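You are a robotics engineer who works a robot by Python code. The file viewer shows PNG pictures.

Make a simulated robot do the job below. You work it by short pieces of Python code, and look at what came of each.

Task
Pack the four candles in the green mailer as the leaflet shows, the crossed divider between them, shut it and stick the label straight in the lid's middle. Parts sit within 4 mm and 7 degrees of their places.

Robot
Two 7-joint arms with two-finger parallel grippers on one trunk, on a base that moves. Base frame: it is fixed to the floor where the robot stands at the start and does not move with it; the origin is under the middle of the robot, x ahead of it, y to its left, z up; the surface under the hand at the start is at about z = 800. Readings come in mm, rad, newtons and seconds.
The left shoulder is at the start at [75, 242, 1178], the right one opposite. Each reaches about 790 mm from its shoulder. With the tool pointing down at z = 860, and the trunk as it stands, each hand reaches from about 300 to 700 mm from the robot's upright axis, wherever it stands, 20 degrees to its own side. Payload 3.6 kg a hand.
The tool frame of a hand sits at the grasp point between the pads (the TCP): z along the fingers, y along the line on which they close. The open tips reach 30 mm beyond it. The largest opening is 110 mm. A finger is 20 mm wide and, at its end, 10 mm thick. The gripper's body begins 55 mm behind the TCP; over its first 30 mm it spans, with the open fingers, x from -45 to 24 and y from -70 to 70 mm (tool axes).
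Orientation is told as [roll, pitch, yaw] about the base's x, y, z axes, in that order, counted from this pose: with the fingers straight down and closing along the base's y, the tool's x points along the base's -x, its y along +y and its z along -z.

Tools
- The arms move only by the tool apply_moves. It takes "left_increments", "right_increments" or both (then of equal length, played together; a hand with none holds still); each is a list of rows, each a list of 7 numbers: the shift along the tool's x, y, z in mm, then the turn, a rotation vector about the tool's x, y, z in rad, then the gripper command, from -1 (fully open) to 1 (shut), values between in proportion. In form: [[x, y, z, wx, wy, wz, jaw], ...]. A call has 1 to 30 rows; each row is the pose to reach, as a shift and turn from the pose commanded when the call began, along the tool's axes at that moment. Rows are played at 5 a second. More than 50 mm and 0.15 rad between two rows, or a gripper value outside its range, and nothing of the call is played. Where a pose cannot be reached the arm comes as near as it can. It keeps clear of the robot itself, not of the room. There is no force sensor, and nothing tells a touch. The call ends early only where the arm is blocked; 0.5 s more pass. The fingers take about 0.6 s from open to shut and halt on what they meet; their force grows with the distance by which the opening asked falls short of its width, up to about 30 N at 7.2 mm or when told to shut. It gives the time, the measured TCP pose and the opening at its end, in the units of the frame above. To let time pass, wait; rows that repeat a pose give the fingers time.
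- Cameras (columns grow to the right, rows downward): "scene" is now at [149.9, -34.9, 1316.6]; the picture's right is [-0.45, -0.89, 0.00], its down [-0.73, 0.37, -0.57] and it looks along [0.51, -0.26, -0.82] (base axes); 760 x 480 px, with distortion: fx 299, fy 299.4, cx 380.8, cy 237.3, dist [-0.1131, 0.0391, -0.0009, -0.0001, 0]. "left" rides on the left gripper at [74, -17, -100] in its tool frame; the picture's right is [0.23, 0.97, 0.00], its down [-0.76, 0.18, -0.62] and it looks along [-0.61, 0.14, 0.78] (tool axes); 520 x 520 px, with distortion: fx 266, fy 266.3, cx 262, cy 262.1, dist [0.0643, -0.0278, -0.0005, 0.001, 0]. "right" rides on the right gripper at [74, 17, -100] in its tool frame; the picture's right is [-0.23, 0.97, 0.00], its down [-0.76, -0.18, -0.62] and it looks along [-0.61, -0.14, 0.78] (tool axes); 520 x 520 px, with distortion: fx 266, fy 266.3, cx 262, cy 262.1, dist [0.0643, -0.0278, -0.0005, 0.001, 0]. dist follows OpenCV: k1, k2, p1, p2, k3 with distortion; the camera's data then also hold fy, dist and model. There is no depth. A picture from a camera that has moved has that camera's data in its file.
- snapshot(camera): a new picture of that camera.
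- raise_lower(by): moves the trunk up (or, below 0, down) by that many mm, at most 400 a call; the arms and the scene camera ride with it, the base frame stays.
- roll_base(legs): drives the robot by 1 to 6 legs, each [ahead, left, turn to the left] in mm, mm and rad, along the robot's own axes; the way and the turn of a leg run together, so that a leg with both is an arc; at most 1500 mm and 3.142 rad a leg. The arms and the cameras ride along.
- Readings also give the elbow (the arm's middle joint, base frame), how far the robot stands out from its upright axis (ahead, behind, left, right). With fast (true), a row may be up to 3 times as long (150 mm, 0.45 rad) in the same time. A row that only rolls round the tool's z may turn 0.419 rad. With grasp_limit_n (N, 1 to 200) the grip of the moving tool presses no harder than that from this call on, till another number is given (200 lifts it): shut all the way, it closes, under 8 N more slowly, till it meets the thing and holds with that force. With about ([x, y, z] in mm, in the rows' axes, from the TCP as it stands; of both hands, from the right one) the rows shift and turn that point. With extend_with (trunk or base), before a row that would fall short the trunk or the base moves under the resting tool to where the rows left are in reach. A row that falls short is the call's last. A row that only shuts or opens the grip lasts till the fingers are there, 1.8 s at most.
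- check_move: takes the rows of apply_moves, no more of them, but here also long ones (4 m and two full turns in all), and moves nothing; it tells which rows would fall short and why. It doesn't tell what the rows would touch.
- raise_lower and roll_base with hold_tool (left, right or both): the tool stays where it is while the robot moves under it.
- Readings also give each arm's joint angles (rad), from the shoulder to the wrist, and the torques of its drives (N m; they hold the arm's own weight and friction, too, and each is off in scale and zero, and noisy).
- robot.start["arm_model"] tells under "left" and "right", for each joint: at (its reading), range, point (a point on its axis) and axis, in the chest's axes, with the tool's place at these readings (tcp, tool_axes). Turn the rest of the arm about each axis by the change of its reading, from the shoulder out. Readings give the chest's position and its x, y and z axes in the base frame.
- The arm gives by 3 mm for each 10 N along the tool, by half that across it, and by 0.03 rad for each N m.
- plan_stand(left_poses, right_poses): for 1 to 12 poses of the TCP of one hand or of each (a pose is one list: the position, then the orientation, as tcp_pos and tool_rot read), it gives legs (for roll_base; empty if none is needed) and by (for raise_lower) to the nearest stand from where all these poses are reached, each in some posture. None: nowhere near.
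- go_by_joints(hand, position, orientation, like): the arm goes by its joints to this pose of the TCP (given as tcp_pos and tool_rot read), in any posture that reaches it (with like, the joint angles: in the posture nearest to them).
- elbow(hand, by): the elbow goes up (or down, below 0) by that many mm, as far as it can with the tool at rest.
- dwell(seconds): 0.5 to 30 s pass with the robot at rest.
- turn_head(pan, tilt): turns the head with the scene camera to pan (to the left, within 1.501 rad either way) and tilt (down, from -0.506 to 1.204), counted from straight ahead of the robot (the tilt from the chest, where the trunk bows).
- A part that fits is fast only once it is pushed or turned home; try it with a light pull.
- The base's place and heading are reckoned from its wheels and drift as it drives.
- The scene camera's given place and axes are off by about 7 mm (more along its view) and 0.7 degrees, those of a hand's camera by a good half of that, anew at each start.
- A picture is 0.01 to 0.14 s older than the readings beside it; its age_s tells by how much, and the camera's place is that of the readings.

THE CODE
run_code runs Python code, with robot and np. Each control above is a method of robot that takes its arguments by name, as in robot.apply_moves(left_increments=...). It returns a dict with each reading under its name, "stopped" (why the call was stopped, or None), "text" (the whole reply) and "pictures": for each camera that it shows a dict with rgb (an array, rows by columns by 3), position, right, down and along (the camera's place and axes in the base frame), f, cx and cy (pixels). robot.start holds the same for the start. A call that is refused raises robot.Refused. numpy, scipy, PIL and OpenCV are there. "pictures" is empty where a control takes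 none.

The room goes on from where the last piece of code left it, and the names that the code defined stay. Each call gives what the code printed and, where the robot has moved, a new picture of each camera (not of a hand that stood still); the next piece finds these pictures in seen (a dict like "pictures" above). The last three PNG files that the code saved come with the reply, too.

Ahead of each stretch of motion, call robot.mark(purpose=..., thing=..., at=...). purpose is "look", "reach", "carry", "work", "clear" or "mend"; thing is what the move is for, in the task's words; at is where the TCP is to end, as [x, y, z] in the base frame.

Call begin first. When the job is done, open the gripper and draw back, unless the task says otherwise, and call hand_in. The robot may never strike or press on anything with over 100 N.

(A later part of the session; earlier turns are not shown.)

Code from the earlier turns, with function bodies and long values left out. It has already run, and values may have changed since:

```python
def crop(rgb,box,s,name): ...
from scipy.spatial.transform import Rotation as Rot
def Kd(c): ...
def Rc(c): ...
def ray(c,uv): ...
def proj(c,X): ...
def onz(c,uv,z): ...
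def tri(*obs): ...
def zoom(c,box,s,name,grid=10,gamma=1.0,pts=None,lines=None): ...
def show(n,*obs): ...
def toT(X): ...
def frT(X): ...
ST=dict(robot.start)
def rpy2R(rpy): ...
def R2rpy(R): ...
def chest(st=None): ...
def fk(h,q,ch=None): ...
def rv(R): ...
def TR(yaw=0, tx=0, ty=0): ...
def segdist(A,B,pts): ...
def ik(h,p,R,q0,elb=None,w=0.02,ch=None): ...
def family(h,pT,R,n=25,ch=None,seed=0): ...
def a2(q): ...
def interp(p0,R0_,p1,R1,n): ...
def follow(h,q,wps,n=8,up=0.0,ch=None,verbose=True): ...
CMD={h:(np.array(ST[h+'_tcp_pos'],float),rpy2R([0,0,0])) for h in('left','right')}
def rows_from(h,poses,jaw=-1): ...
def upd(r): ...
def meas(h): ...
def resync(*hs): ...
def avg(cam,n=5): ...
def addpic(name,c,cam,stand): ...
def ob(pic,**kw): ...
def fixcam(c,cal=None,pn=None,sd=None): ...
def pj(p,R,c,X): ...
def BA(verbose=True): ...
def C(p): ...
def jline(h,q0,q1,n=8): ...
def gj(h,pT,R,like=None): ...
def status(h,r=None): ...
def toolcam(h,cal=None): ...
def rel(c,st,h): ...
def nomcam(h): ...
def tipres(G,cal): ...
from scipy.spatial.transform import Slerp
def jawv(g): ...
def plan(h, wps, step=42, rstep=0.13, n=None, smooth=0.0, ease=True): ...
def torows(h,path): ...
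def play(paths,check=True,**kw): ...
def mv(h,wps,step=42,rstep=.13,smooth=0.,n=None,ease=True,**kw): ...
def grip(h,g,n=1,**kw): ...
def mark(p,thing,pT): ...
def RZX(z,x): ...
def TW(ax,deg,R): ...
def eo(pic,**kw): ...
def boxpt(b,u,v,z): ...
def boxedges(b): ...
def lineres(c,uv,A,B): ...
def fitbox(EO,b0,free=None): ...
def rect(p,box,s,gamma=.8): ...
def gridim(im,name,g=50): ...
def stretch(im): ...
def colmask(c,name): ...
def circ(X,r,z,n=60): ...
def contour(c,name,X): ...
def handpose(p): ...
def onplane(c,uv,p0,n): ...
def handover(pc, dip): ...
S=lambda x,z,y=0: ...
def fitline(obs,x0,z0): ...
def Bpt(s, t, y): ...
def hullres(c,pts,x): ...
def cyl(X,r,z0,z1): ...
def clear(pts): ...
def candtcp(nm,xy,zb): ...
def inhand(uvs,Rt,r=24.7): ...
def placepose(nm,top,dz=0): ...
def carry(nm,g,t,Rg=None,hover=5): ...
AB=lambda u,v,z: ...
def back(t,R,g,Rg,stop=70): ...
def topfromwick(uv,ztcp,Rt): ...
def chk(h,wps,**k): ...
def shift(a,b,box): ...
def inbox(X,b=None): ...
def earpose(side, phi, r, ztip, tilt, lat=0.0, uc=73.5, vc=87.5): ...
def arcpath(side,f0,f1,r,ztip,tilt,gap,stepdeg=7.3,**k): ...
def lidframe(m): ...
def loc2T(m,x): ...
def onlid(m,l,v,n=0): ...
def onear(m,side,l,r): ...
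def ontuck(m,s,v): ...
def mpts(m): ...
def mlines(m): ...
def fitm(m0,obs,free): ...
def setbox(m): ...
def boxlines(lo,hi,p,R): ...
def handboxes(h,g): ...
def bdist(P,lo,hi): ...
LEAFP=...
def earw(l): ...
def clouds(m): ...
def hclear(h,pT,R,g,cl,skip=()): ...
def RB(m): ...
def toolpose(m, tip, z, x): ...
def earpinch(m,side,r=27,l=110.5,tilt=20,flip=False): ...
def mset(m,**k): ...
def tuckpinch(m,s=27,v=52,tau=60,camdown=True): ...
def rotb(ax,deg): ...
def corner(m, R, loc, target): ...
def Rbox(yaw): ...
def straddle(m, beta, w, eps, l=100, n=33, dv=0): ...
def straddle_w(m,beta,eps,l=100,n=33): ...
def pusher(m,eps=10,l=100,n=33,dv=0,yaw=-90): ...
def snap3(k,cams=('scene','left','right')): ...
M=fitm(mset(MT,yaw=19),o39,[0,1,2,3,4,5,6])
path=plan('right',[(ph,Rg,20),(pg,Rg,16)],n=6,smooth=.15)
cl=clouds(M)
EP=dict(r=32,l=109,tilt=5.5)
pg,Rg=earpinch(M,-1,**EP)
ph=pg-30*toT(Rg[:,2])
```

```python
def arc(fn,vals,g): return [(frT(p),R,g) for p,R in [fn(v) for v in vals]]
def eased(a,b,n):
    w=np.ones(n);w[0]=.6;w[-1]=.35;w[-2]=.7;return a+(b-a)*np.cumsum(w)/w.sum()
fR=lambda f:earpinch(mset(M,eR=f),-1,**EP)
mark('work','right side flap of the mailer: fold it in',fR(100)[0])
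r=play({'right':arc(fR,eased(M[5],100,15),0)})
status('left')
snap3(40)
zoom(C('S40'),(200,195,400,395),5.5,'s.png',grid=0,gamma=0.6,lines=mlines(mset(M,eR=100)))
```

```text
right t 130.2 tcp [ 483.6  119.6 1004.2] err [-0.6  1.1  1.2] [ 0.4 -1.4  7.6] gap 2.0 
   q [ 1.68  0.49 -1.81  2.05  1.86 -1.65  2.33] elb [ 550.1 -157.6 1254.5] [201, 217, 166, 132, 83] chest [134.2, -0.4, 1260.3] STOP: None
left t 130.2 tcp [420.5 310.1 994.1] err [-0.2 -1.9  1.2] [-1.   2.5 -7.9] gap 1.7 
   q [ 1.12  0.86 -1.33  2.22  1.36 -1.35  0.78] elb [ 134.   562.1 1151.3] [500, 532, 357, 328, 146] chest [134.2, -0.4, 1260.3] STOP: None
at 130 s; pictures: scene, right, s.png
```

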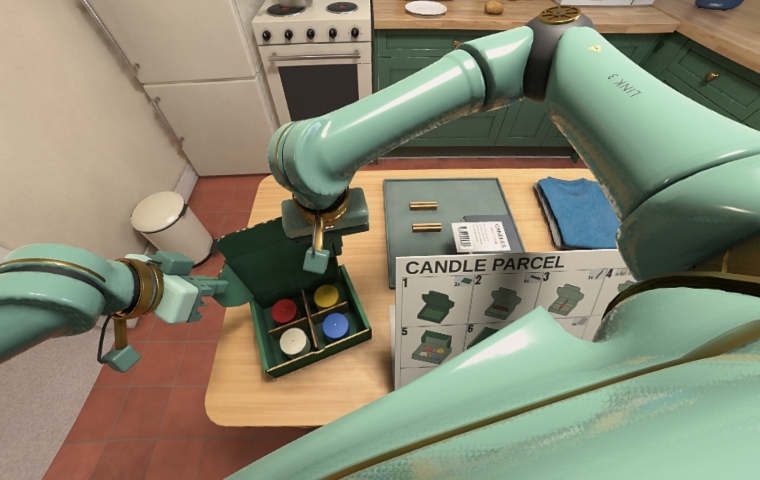

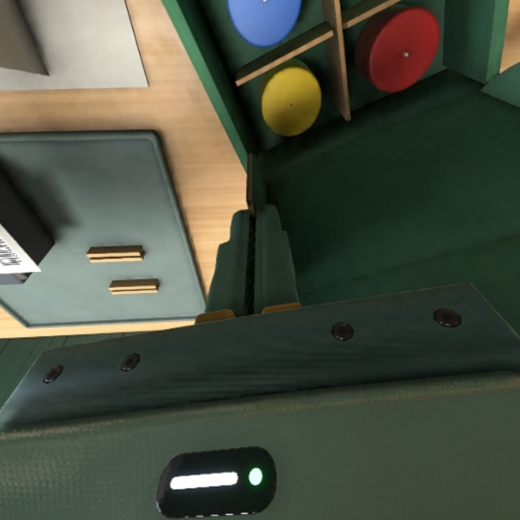

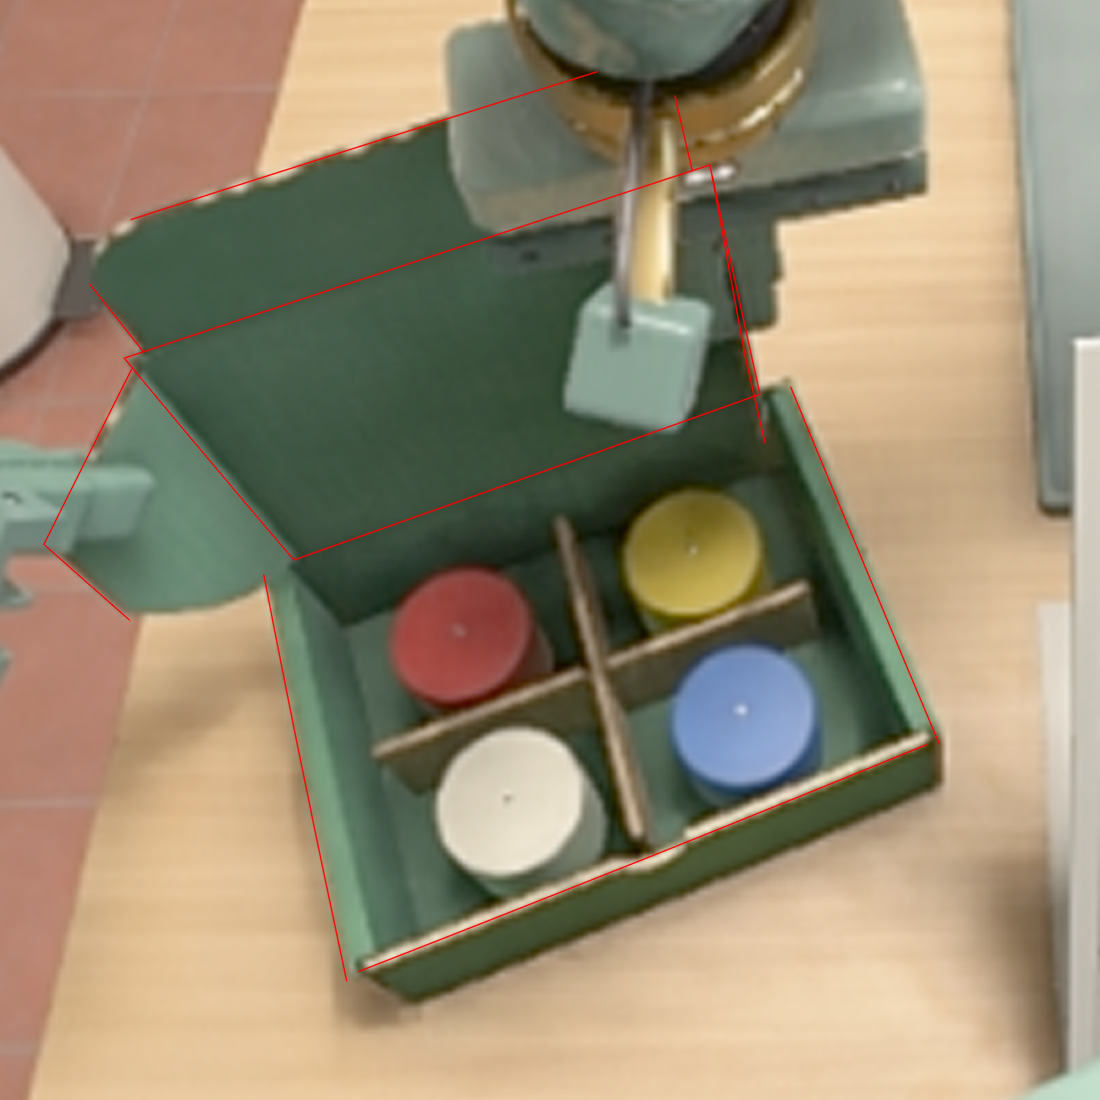

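```python
dsh=np.array([-12,1.,0])
M4=mset(M,x=M[0]+1+dsh[0],y=M[1]+dsh[1],eR=52,eL=48.5,tk=0)
pth=[(p+frT(dsh)*s,R,g) for (p,R,g),s in zip(arc(fR,eased(100,52,8),0),eased(0,1,8))]
for (p,R,g),f in zip(pth,eased(100,52,8)): print(round(f),hclear('right',toT(p),R,3,{'leaf':LEAFP}))
qL=np.array(ST['left_joint angles'])
for tau in(48,55):
    print(tau)
    q=follow('left',qL,[tuckpinch(mset(M4,tk=f),tau=tau) for f in(0,30,60,80,95,108,55)])
    for f in(0,60,90,108):
        m=mset(M4,tk=f);print(f,hclear('left',*tuckpinch(m,tau=tau),3,clouds(m),('leaf','earR')),hclear('right',*earpinch(m,-1,**EP),3,clouds(m),('walls','earR','earL','lid')))
```

```text
96 {'leaf': (53.3, 'body')}
88 {'leaf': (56.8, 'body')}
81 {'leaf': (46.2, 'cam')}
74 {'leaf': (31.8, 'cam')}
67 {'leaf': (19.7, 'cam')}
60 {'leaf': (15.8, 'cam')}
55 {'leaf': (15.8, 'cam')}
52 {'leaf': (15.8, 'cam')}
48
  [ 451.6  277.4 1053.1] [ 1.11  0.79 -1.13  1.94  2.06 -1.23 -0.37] elb [ 153.4  553.5 1144.7] [500, 535, 404, 357, 162] min 364 err 0.0
  [ 429.6  269.4 1046.5] [ 0.87  0.91 -1.04  2.25  1.4  -0.92 -0.47] elb [  95.7  558.3 1117.9] [500, 544, 382, 337, 161] min 382 err 0.0
  [ 413.6  263.6 1029.1] [ 0.46  0.92 -0.92  2.35  0.65 -0.58 -0.67] elb [  31.9  533.8 1070.6] [500, 534, 368, 324, 172] min 368 err 0.0
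  [ 408.5  261.7 1013.7] [ 0.18  0.83 -0.8   2.27  0.2  -0.24 -0.91] elb [  -7.   498.5 1036.3] [500, 516, 357, 316, 167] min 357 err 0.0
  [ 408.1  261.6 1001.4] [ 0.05  0.73 -0.71  2.13 -0.05  0.08 -1.13] elb [ -23.9  465.5 1012.5] [500, 495, 348, 311, 161] min 348 err 0.0
  [410.2 262.3 991. ] [ 0.01  0.63 -0.66  1.98 -0.21  0.38 -1.35] elb [-24.3 438.8 995. ] [500, 474, 343, 309, 156] min 343 err 0.0
  [ 415.6  264.3 1032.6] [ 0.51  0.92 -0.92  2.36  0.79 -0.66 -0.64] elb [  41.4  538.  1076.1] [500, 536, 370, 326, 169] min 345 err 0.0
0 {'lid': (19.7, 'tipP'), 'tuck': (1.5, 'fN'), 'earL': (38.8, 'tipN'), 'walls': (167.4, 'tipN')} {'tuck': (9.0, 'motor'), 'leaf': (15.8, 'cam')}
60 {'lid': (19.7, 'tipN'), 'tuck': (1.5, 'fP'), 'earL': (36.1, 'tipN'), 'walls': (134.2, 'body')} {'tuck': (8.7, 'fP'), 'leaf': (15.8, 'cam')}
90 {'lid': (19.6, 'tipN'), 'tuck': (1.5, 'fP'), 'earL': (29.7, 'body'), 'walls': (89.9, 'body')} {'tuck': (7.5, 'fP'), 'leaf': (15.8, 'cam')}
108 {'lid': (14.6, 'tipN'), 'tuck': (1.5, 'tipN'), 'earL': (12.9, 'body'), 'walls': (58.9, 'body')} {'tuck': (7.0, 'fP'), 'leaf': (15.8, 'cam')}
55
  [ 450.9  279.6 1050.2] [ 1.02  0.81 -1.08  1.91  2.14 -1.14 -0.53] elb [ 138.3  552.9 1130.6] [500, 541, 414, 365, 165] min 366 err 0.0
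  [ 430.2  272.  1044. ] [ 0.79  0.92 -0.98  2.19  1.59 -0.81 -0.75] elb [  82.9  555.6 1108.8] [500, 549, 395, 348, 164] min 395 err 0.0
  [ 415.1  266.6 1027.7] [ 0.46  0.94 -0.89  2.27  1.03 -0.43 -1.09] elb [  29.8  537.6 1076. ] [500, 544, 382, 337, 167] min 382 err 0.0
  [ 410.3  264.8 1013.2] [ 0.34  0.92 -0.92  2.2   0.74 -0.07 -1.42] elb [  10.7  524.8 1061.5] [500, 536, 373, 330, 161] min 373 err 0.0
  [ 410.   264.7 1001.7] [ 0.32  0.89 -0.99  2.09  0.52  0.22 -1.62] elb [  11.2  517.4 1052.7] [500, 528, 366, 326, 155] min 366 err 0.0
  [411.9 265.4 991.9] [ 0.33  0.84 -1.02  1.96  0.32  0.47 -1.77] elb [  18.3  508.1 1041.6] [500, 517, 362, 324, 151] min 362 err 0.0
  [ 417.   267.3 1031. ] [ 0.54  0.95 -0.93  2.27  1.09 -0.48 -1.  ] elb [  39.3  544.4 1085.4] [500, 547, 384, 339, 169] min 364 err 0.0
0 {'lid': (18.9, 'tipP'), 'tuck': (1.5, 'fN'), 'earL': (37.9, 'tipN'), 'walls': (166.9, 'tipN')} {'tuck': (9.0, 'motor'), 'leaf': (15.8, 'cam')}
60 {'lid': (18.9, 'tipN'), 'tuck': (1.5, 'fP'), 'earL': (34.8, 'tipN'), 'walls': (130.6, 'body')} {'tuck': (8.7, 'fP'), 'leaf': (15.8, 'cam')}
90 {'lid': (18.8, 'tipN'), 'tuck': (1.5, 'fP'), 'earL': (22.9, 'fN'), 'walls': (90.4, 'body')} {'tuck': (7.5, 'fP'), 'leaf': (15.8, 'cam')}
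108 {'lid': (13.9, 'tipN'), 'tuck': (1.5, 'fP'), 'earL': (10.7, 'body'), 'walls': (63.7, 'body')} {'tuck': (7.0, 'fP'), 'leaf': (15.8, 'cam')}
at 130 s; pictures: none, as the robot has not moved
```

```python
pl,Rl=CMD['left']
pthL=[(pl+frT(dsh)*s,Rl,0) for s in eased(0,1,8)]
mark('work','right side flap of the mailer: ease it back',toT(pth[-1][0]))
r=play({'right':pth,'left':pthL})
TP=dict(s=27,v=52,tau=55)
pl,Rl=CMD['left'];pw=toT(pl-34*Rl[:,2]);ppre,Rpre=tuckpinch(M4,s=42,v=102,tau=55)
mark('reach','front flap of the mailer',ppre)
grip('left',20,1)
Rmid=Slerp([0,1],Rot.from_matrix([Rl,Rpre]))(0.1).as_matrix()
path=plan('left',[(pw,Rmid,22),(ppre,Rpre,22)],smooth=.4)
cl=clouds(M4)
for p,R,g in path: print(toT(p),hclear('left',toT(p),R,g,cl,('walls','earR','leaf')))
```

```text
right t 132.3 tcp [ 487.3   96.1 1003.4] err [-0.6  0.1  0.3] [ 3.9 -0.5 -0.8] gap 2.0 
   q [ 1.59  0.63 -1.72  2.13  1.82 -1.65  1.43] elb [ 547.6 -198.8 1233.9] [188, 205, 156, 117, 86] chest [134.5, -0.5, 1260.3] STOP: None
left t 132.3 tcp [408.8 311.9 993.5] err [ 0.1 -1.   0.6] [-1.3  0.3 -7.4] gap 1.7 
   q [ 1.11  0.9  -1.33  2.27  1.35 -1.34  0.79] elb [ 124.   566.7 1152.1] [500, 540, 362, 333, 156] chest [134.5, -0.5, 1260.3] STOP: None
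left t 132.8 tcp [406.6 313.6 993.1] err [-2.1  0.6  0.2] [0.7 3.8 1.6] gap 20.1 
   q [ 1.1   0.9  -1.33  2.27  1.34 -1.34  0.8 ] elb [ 123.   567.9 1152. ] [500, 540, 362, 333, 156] chest [134.5, -0.5, 1260.3] STOP: None
[ 399.8  317.8 1010.1] {'lid': (32.3, 'tipP'), 'tuck': (40.9, 'tipN'), 'earL': (3.8, 'tipN')}
[ 397.3  321.7 1026.3] {'lid': (34.3, 'tipP'), 'tuck': (39.4, 'tipP'), 'earL': (17.9, 'tipN')}
[ 403.5  322.6 1032.9] {'lid': (29.9, 'tipP'), 'tuck': (33.6, 'tipP'), 'earL': (21.5, 'tipN')}
[ 409.7  323.4 1039.6] {'lid': (29.0, 'tipP'), 'tuck': (28.4, 'tipP'), 'earL': (26.7, 'tipN')}
[ 415.9  324.2 1046.2] {'lid': (31.4, 'tipP'), 'tuck': (24.1, 'tipP'), 'earL': (30.9, 'tipN')}
[ 422.1  325.  1052.9] {'lid': (33.7, 'tipP'), 'tuck': (20.8, 'tipP'), 'earL': (36.0, 'tipN')}
[ 428.3  325.8 1059.5] {'lid': (36.6, 'tipP'), 'tuck': (19.5, 'tipP'), 'earL': (41.1, 'tipP')}
[ 432.1  326.3 1063.5] {'lid': (39.5, 'tipP'), 'tuck': (20.2, 'tipP'), 'earL': (44.2, 'tipN')}
[ 433.6  326.5 1065.2] {'lid': (40.9, 'tipP'), 'tuck': (20.8, 'tipN'), 'earL': (45.4, 'tipN')}
at 133 s; pictures: scene, right, left
```

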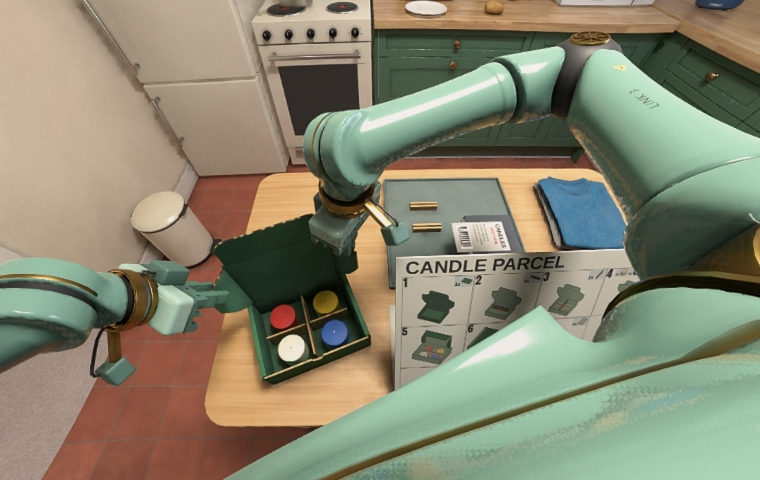

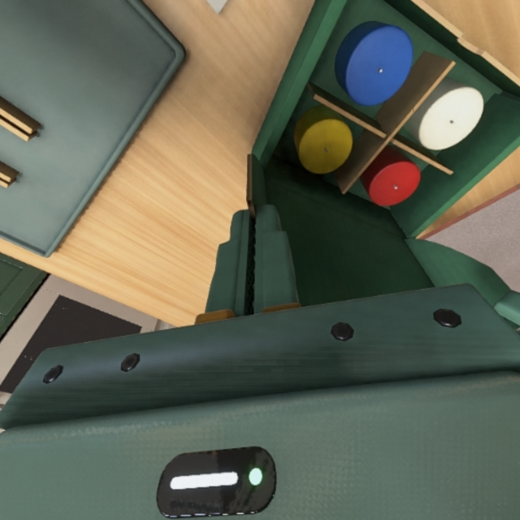

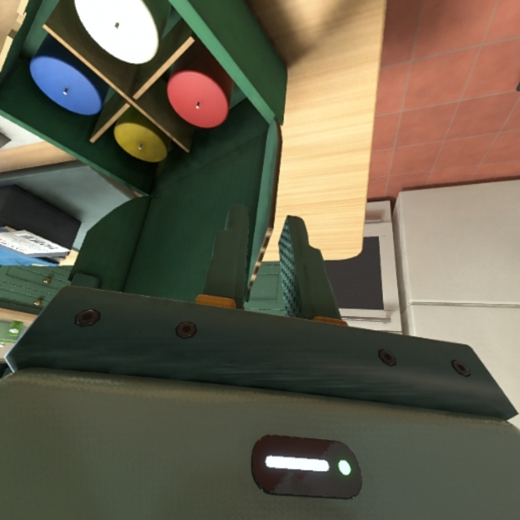

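```python
r=play({'left':path})
snap3(41)
zoom(C('S41'),(200,195,400,395),5.5,'s.png',grid=10,gamma=0.6,lines=mlines(M4))
zoom(C('L41'),(60,0,360,320),3.4,'l.png',grid=10,gamma=0.6,lines=mlines(M4))
zoom(C('R41'),(230,0,520,330),3.3,'r.png',grid=10,gamma=0.6,lines=mlines(M4))
```

```text
left t 135.1 tcp [ 433.6  325.2 1065.3] err [ 0.  -1.3  0.1] [ 3.3  2.2 -0.4] gap 21.9 
   q [ 1.07  0.94 -1.08  1.91  2.31 -1.19 -0.63] elb [ 108.4  570.3 1155.5] [499, 581, 463, 413, 215] chest [134.5, -0.6, 1260.3] STOP: None
at 135 s; pictures: scene, left, s.png, l.png, r.png
```

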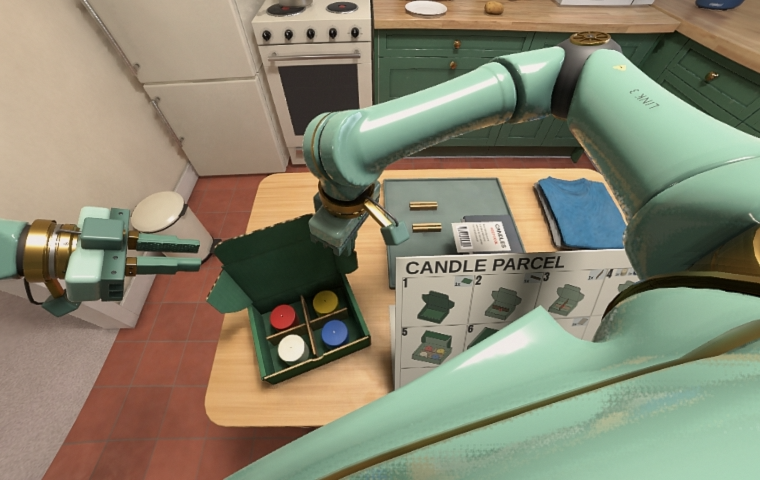

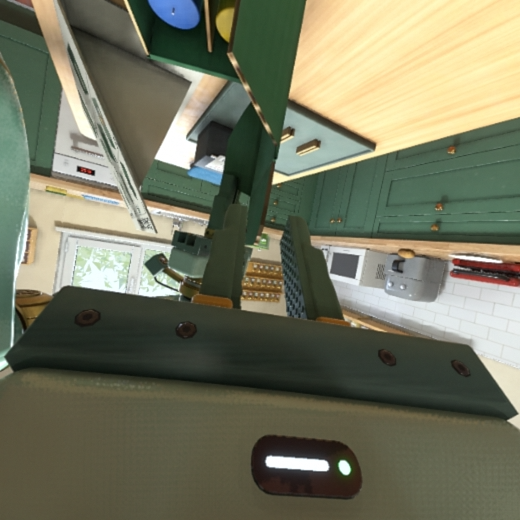

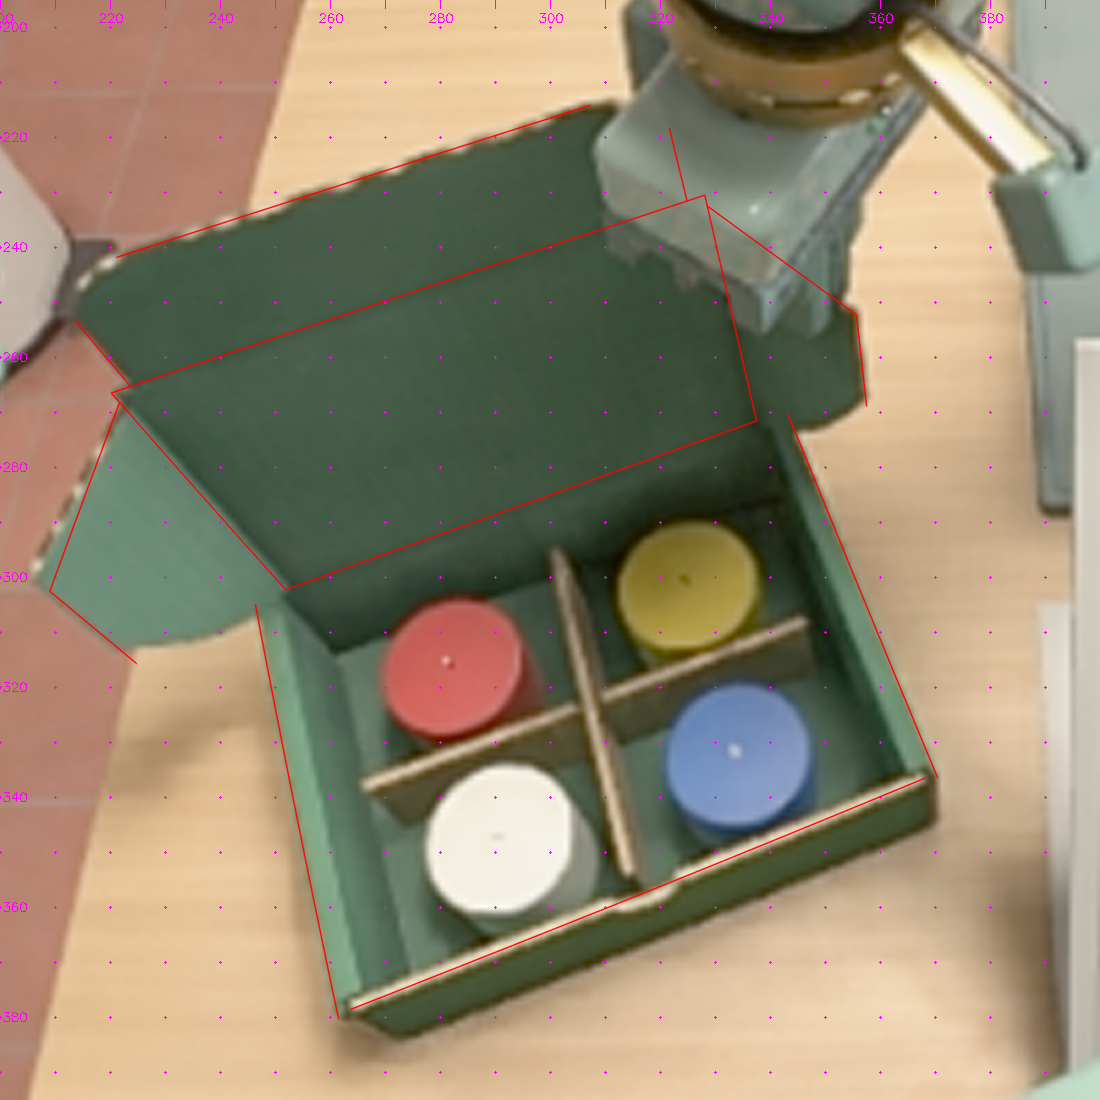

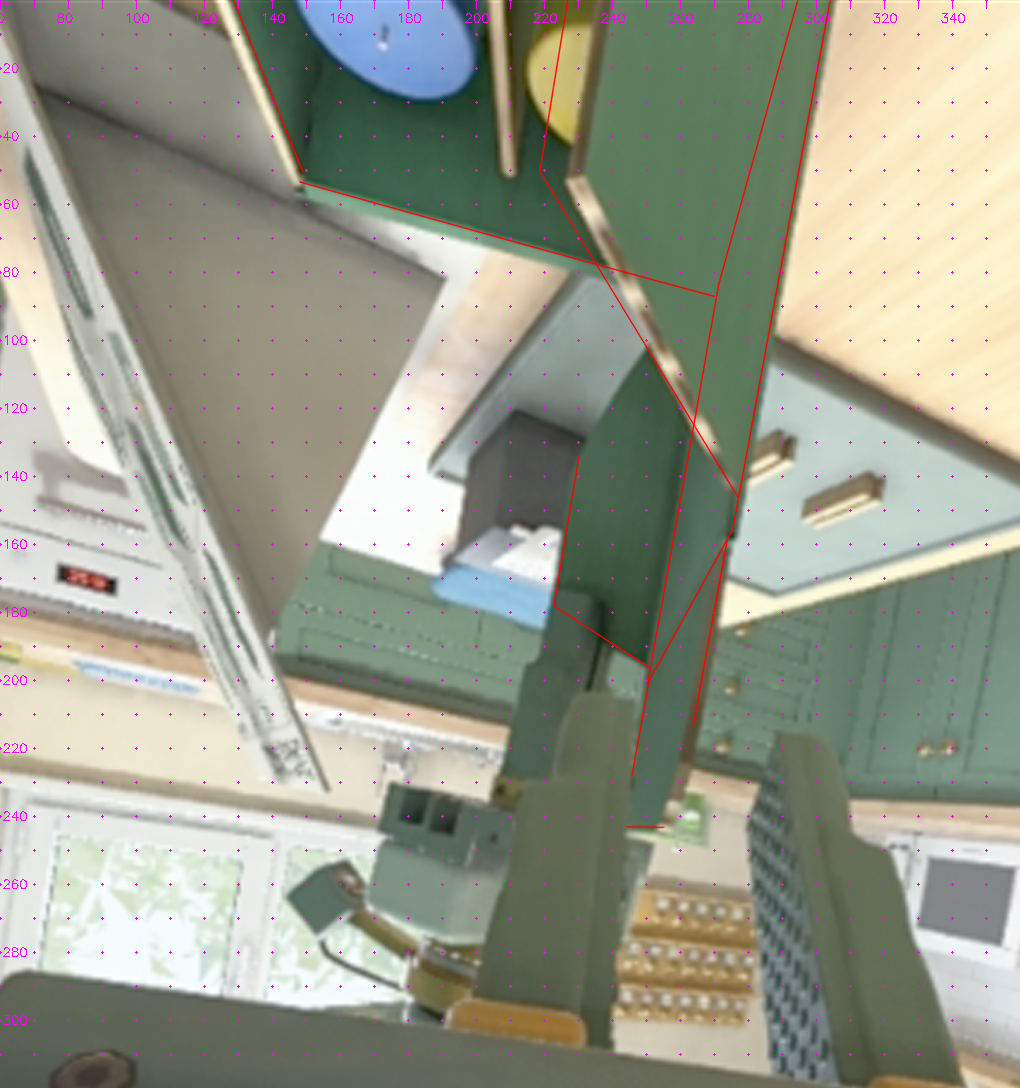

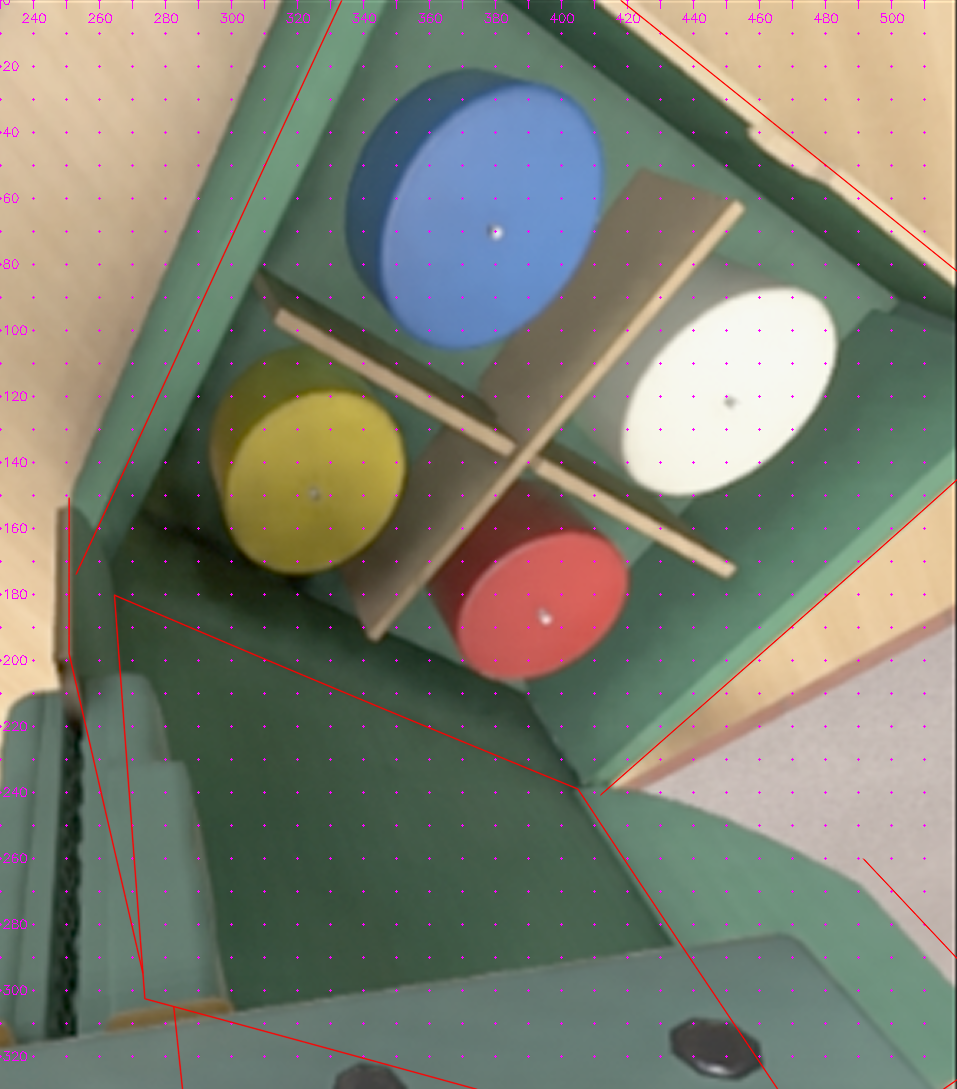

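```python
M=fitm(M4,{'S41':dict(whi=(290.5,347),blu=(333.6,331.6),yel=(324.3,300.5),red=(281.3,315.3),earL=(206,300),wFL=(263.7,378.2),wFR=(368.5,336),tip=[(240,236),(290,219.5)]),
 'L41':dict(earL=(229,52.5),blu=(172.5,12.5),wFR=(148.5,53),lidL=(274.5,157),tuL=[(263,220)]),
 'R41':dict(blu=(380.2,70),whi=(451,121.7),yel=(325,149.5),red=(395,187),earR=(249.5,200))},[0,1,2,3,4,5,6]);setbox(M)
pg,Rg=tuckpinch(M,**TP)
mark('reach','front flap of the mailer',pg)
mv('left',[(pg,Rg,14)],n=4)
grip('left',0,2,grasp_limit_n=28)
```

```text
x y yaw lid earL earR tuck [410.3 181.8  19.9  90.4  43.3  53.3   3.3] rms 1.52 [(('L41', 'blu'), 3.6), (('L41', 'blu'), -5.9), (('L41', 'wFR'), -2.0), (('L41', 'lidL'), 3.6), (('R41', 'red'), -1.9)]
left t 136.5 tcp [ 451.9  277.  1049.5] err [ 0.3 -1.3 -0.6] [-2.3  1.4 -2.3] gap 14.1 
   q [ 1.05  0.82 -1.12  1.93  2.12 -1.09 -0.57] elb [ 137.7  555.6 1136.9] [500, 543, 411, 362, 163] chest [134.5, -0.5, 1260.3] STOP: None
left t 137.3 tcp [ 451.7  276.9 1049.4] err [ 0.1 -1.4 -0.7] [-4.9  3.1 -4.6] gap 2.0 
   q [ 1.05  0.82 -1.12  1.92  2.12 -1.09 -0.57] elb [ 140.3  556.4 1137.5] [500, 542, 411, 363, 163] chest [134.3, -0.6, 1260.3] STOP: None
at 137 s; pictures: scene, left
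```

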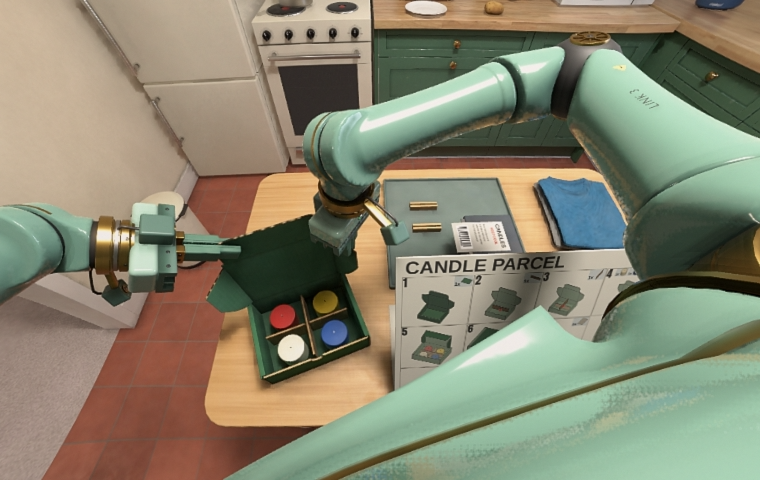

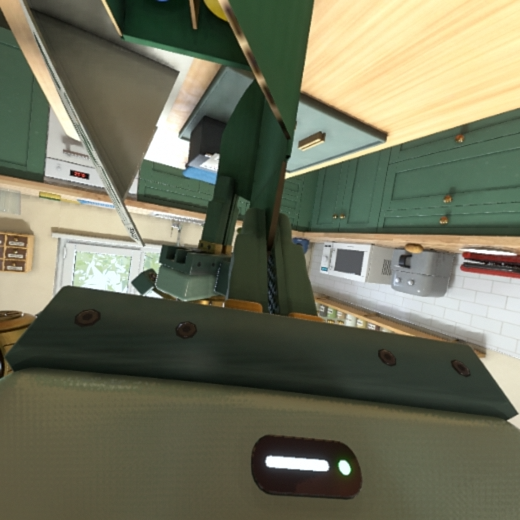

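```python
fT=lambda f:tuckpinch(mset(M,tk=f),**TP)
for f in(70,90,102):
    m=mset(M,tk=f);print(f,hclear('left',*fT(f),3,clouds(m),('leaf','earR')),hclear('right',toT(CMD['right'][0]),CMD['right'][1],3,clouds(m),('walls','earR','earL','lid')))
mark('work','front flap of the mailer: fold it in',fT(102)[0])
r=play({'left':arc(fT,eased(M[6],102,15),0)})
status('right')
```

```text
70 {'lid': (18.9, 'tipN'), 'tuck': (1.5, 'fP'), 'earL': (34.0, 'tipN'), 'walls': (119.5, 'body')} {'tuck': (6.7, 'fP'), 'leaf': (15.8, 'cam')}
90 {'lid': (18.8, 'tipN'), 'tuck': (1.5, 'fN'), 'earL': (23.9, 'body'), 'walls': (92.0, 'body')} {'tuck': (6.0, 'fP'), 'leaf': (15.8, 'cam')}
102 {'lid': (15.8, 'tipN'), 'tuck': (1.5, 'fN'), 'earL': (14.1, 'body'), 'walls': (73.4, 'body')} {'tuck': (5.5, 'fP'), 'leaf': (15.8, 'cam')}
left t 140.7 tcp [412.6 264.4 996.7] err [-0.3  0.1 -0.4] [-0.4  4.1 -8.4] gap 2.0 
   q [ 0.29  0.85 -0.96  2.03  0.28  0.32 -1.54] elb [   8.2  506.7 1043.9] [499, 520, 364, 324, 152] chest [134.5, -0.5, 1260.2] STOP: None
right t 140.7 tcp [ 487.5   96.1 1003.1] err [-0.5  0.1  0. ] [ 3.3 -1.3 -2.9] gap 2.0 
   q [ 1.59  0.63 -1.72  2.13  1.83 -1.65  1.43] elb [ 547.6 -200.4 1232.1] [188, 206, 157, 117, 87] chest [134.5, -0.5, 1260.2] STOP: None
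at 141 s; pictures: scene, left
```

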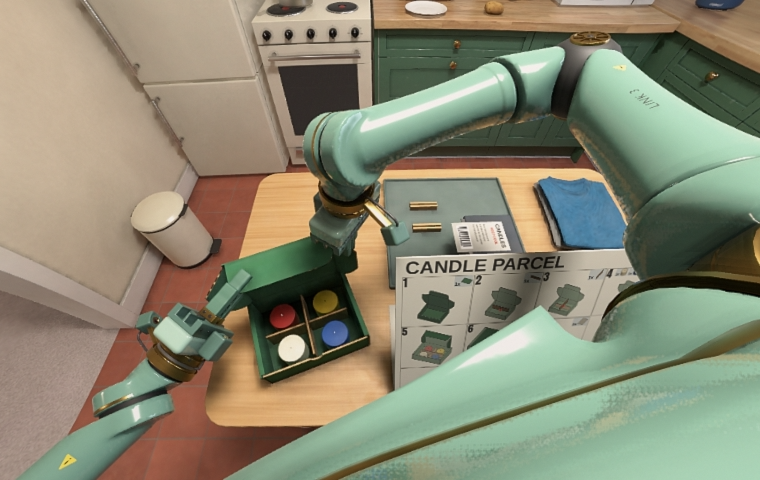

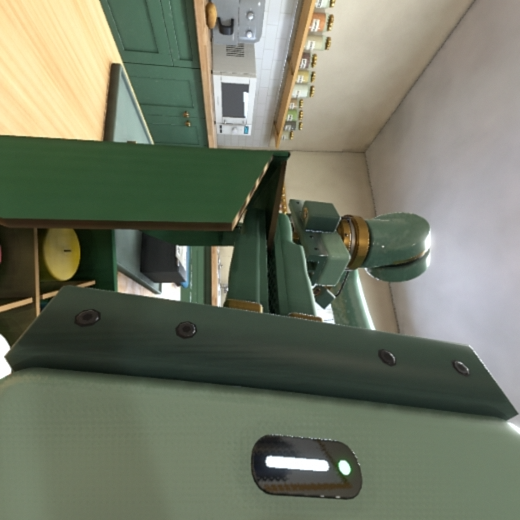

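```python
mark('work','front flap of the mailer: ease it back',fT(54)[0])
r=play({'left':arc(fT,eased(102,54,8),0)})
mark('clear','front flap of the mailer',fT(54)[0])
r=play({'left':[(CMD['left'][0],CMD['left'][1],20)],'right':[(CMD['right'][0],CMD['right'][1],20)]},check=False)
snap3(42)
M5=mset(M,tk=54)
zoom(C('S42'),(180,195,400,395),5,'s.png',grid=10,gamma=0.6,lines=mlines(M5))
zoom(C('L42'),(60,0,360,320),3.4,'l.png',grid=10,gamma=0.6,lines=mlines(M5))
zoom(C('R42'),(200,0,520,330),3.3,'r.png',grid=10,gamma=0.6,lines=mlines(M5))
```

```text
left t 142.6 tcp [ 419.7  266.3 1032.5] err [-0.6 -0.6  0.3] [ 4.2  2.5 -5.6] gap 2.0 
   q [ 0.63  0.97 -1.01  2.27  1.09 -0.47 -0.93] elb [  52.1  550.7 1098. ] [500, 550, 384, 338, 168] chest [134.3, -0.5, 1260.6] STOP: None
left t 143.2 tcp [ 420.3  266.1 1033.3] err [ 0.1 -0.9  1.1] [ 4.2  2.5 -5.6] gap 19.9 
   q [ 0.63  0.97 -1.01  2.27  1.09 -0.48 -0.93] elb [  47.9  550.7 1094.2] [500, 550, 384, 338, 168] chest [134.2, -0.5, 1260.7] STOP: None
right t 143.2 tcp [ 486.7   96.2 1004.2] err [-1.3  0.2  1.1] [-0.4  2.2 -0.8] gap 19.9 
   q [ 1.59  0.63 -1.72  2.12  1.83 -1.65  1.42] elb [ 546.5 -199.9 1236.3] [189, 206, 158, 118, 88] chest [134.2, -0.5, 1260.7] STOP: None
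at 143 s; pictures: scene, right, left, s.png, l.png, r.png
```

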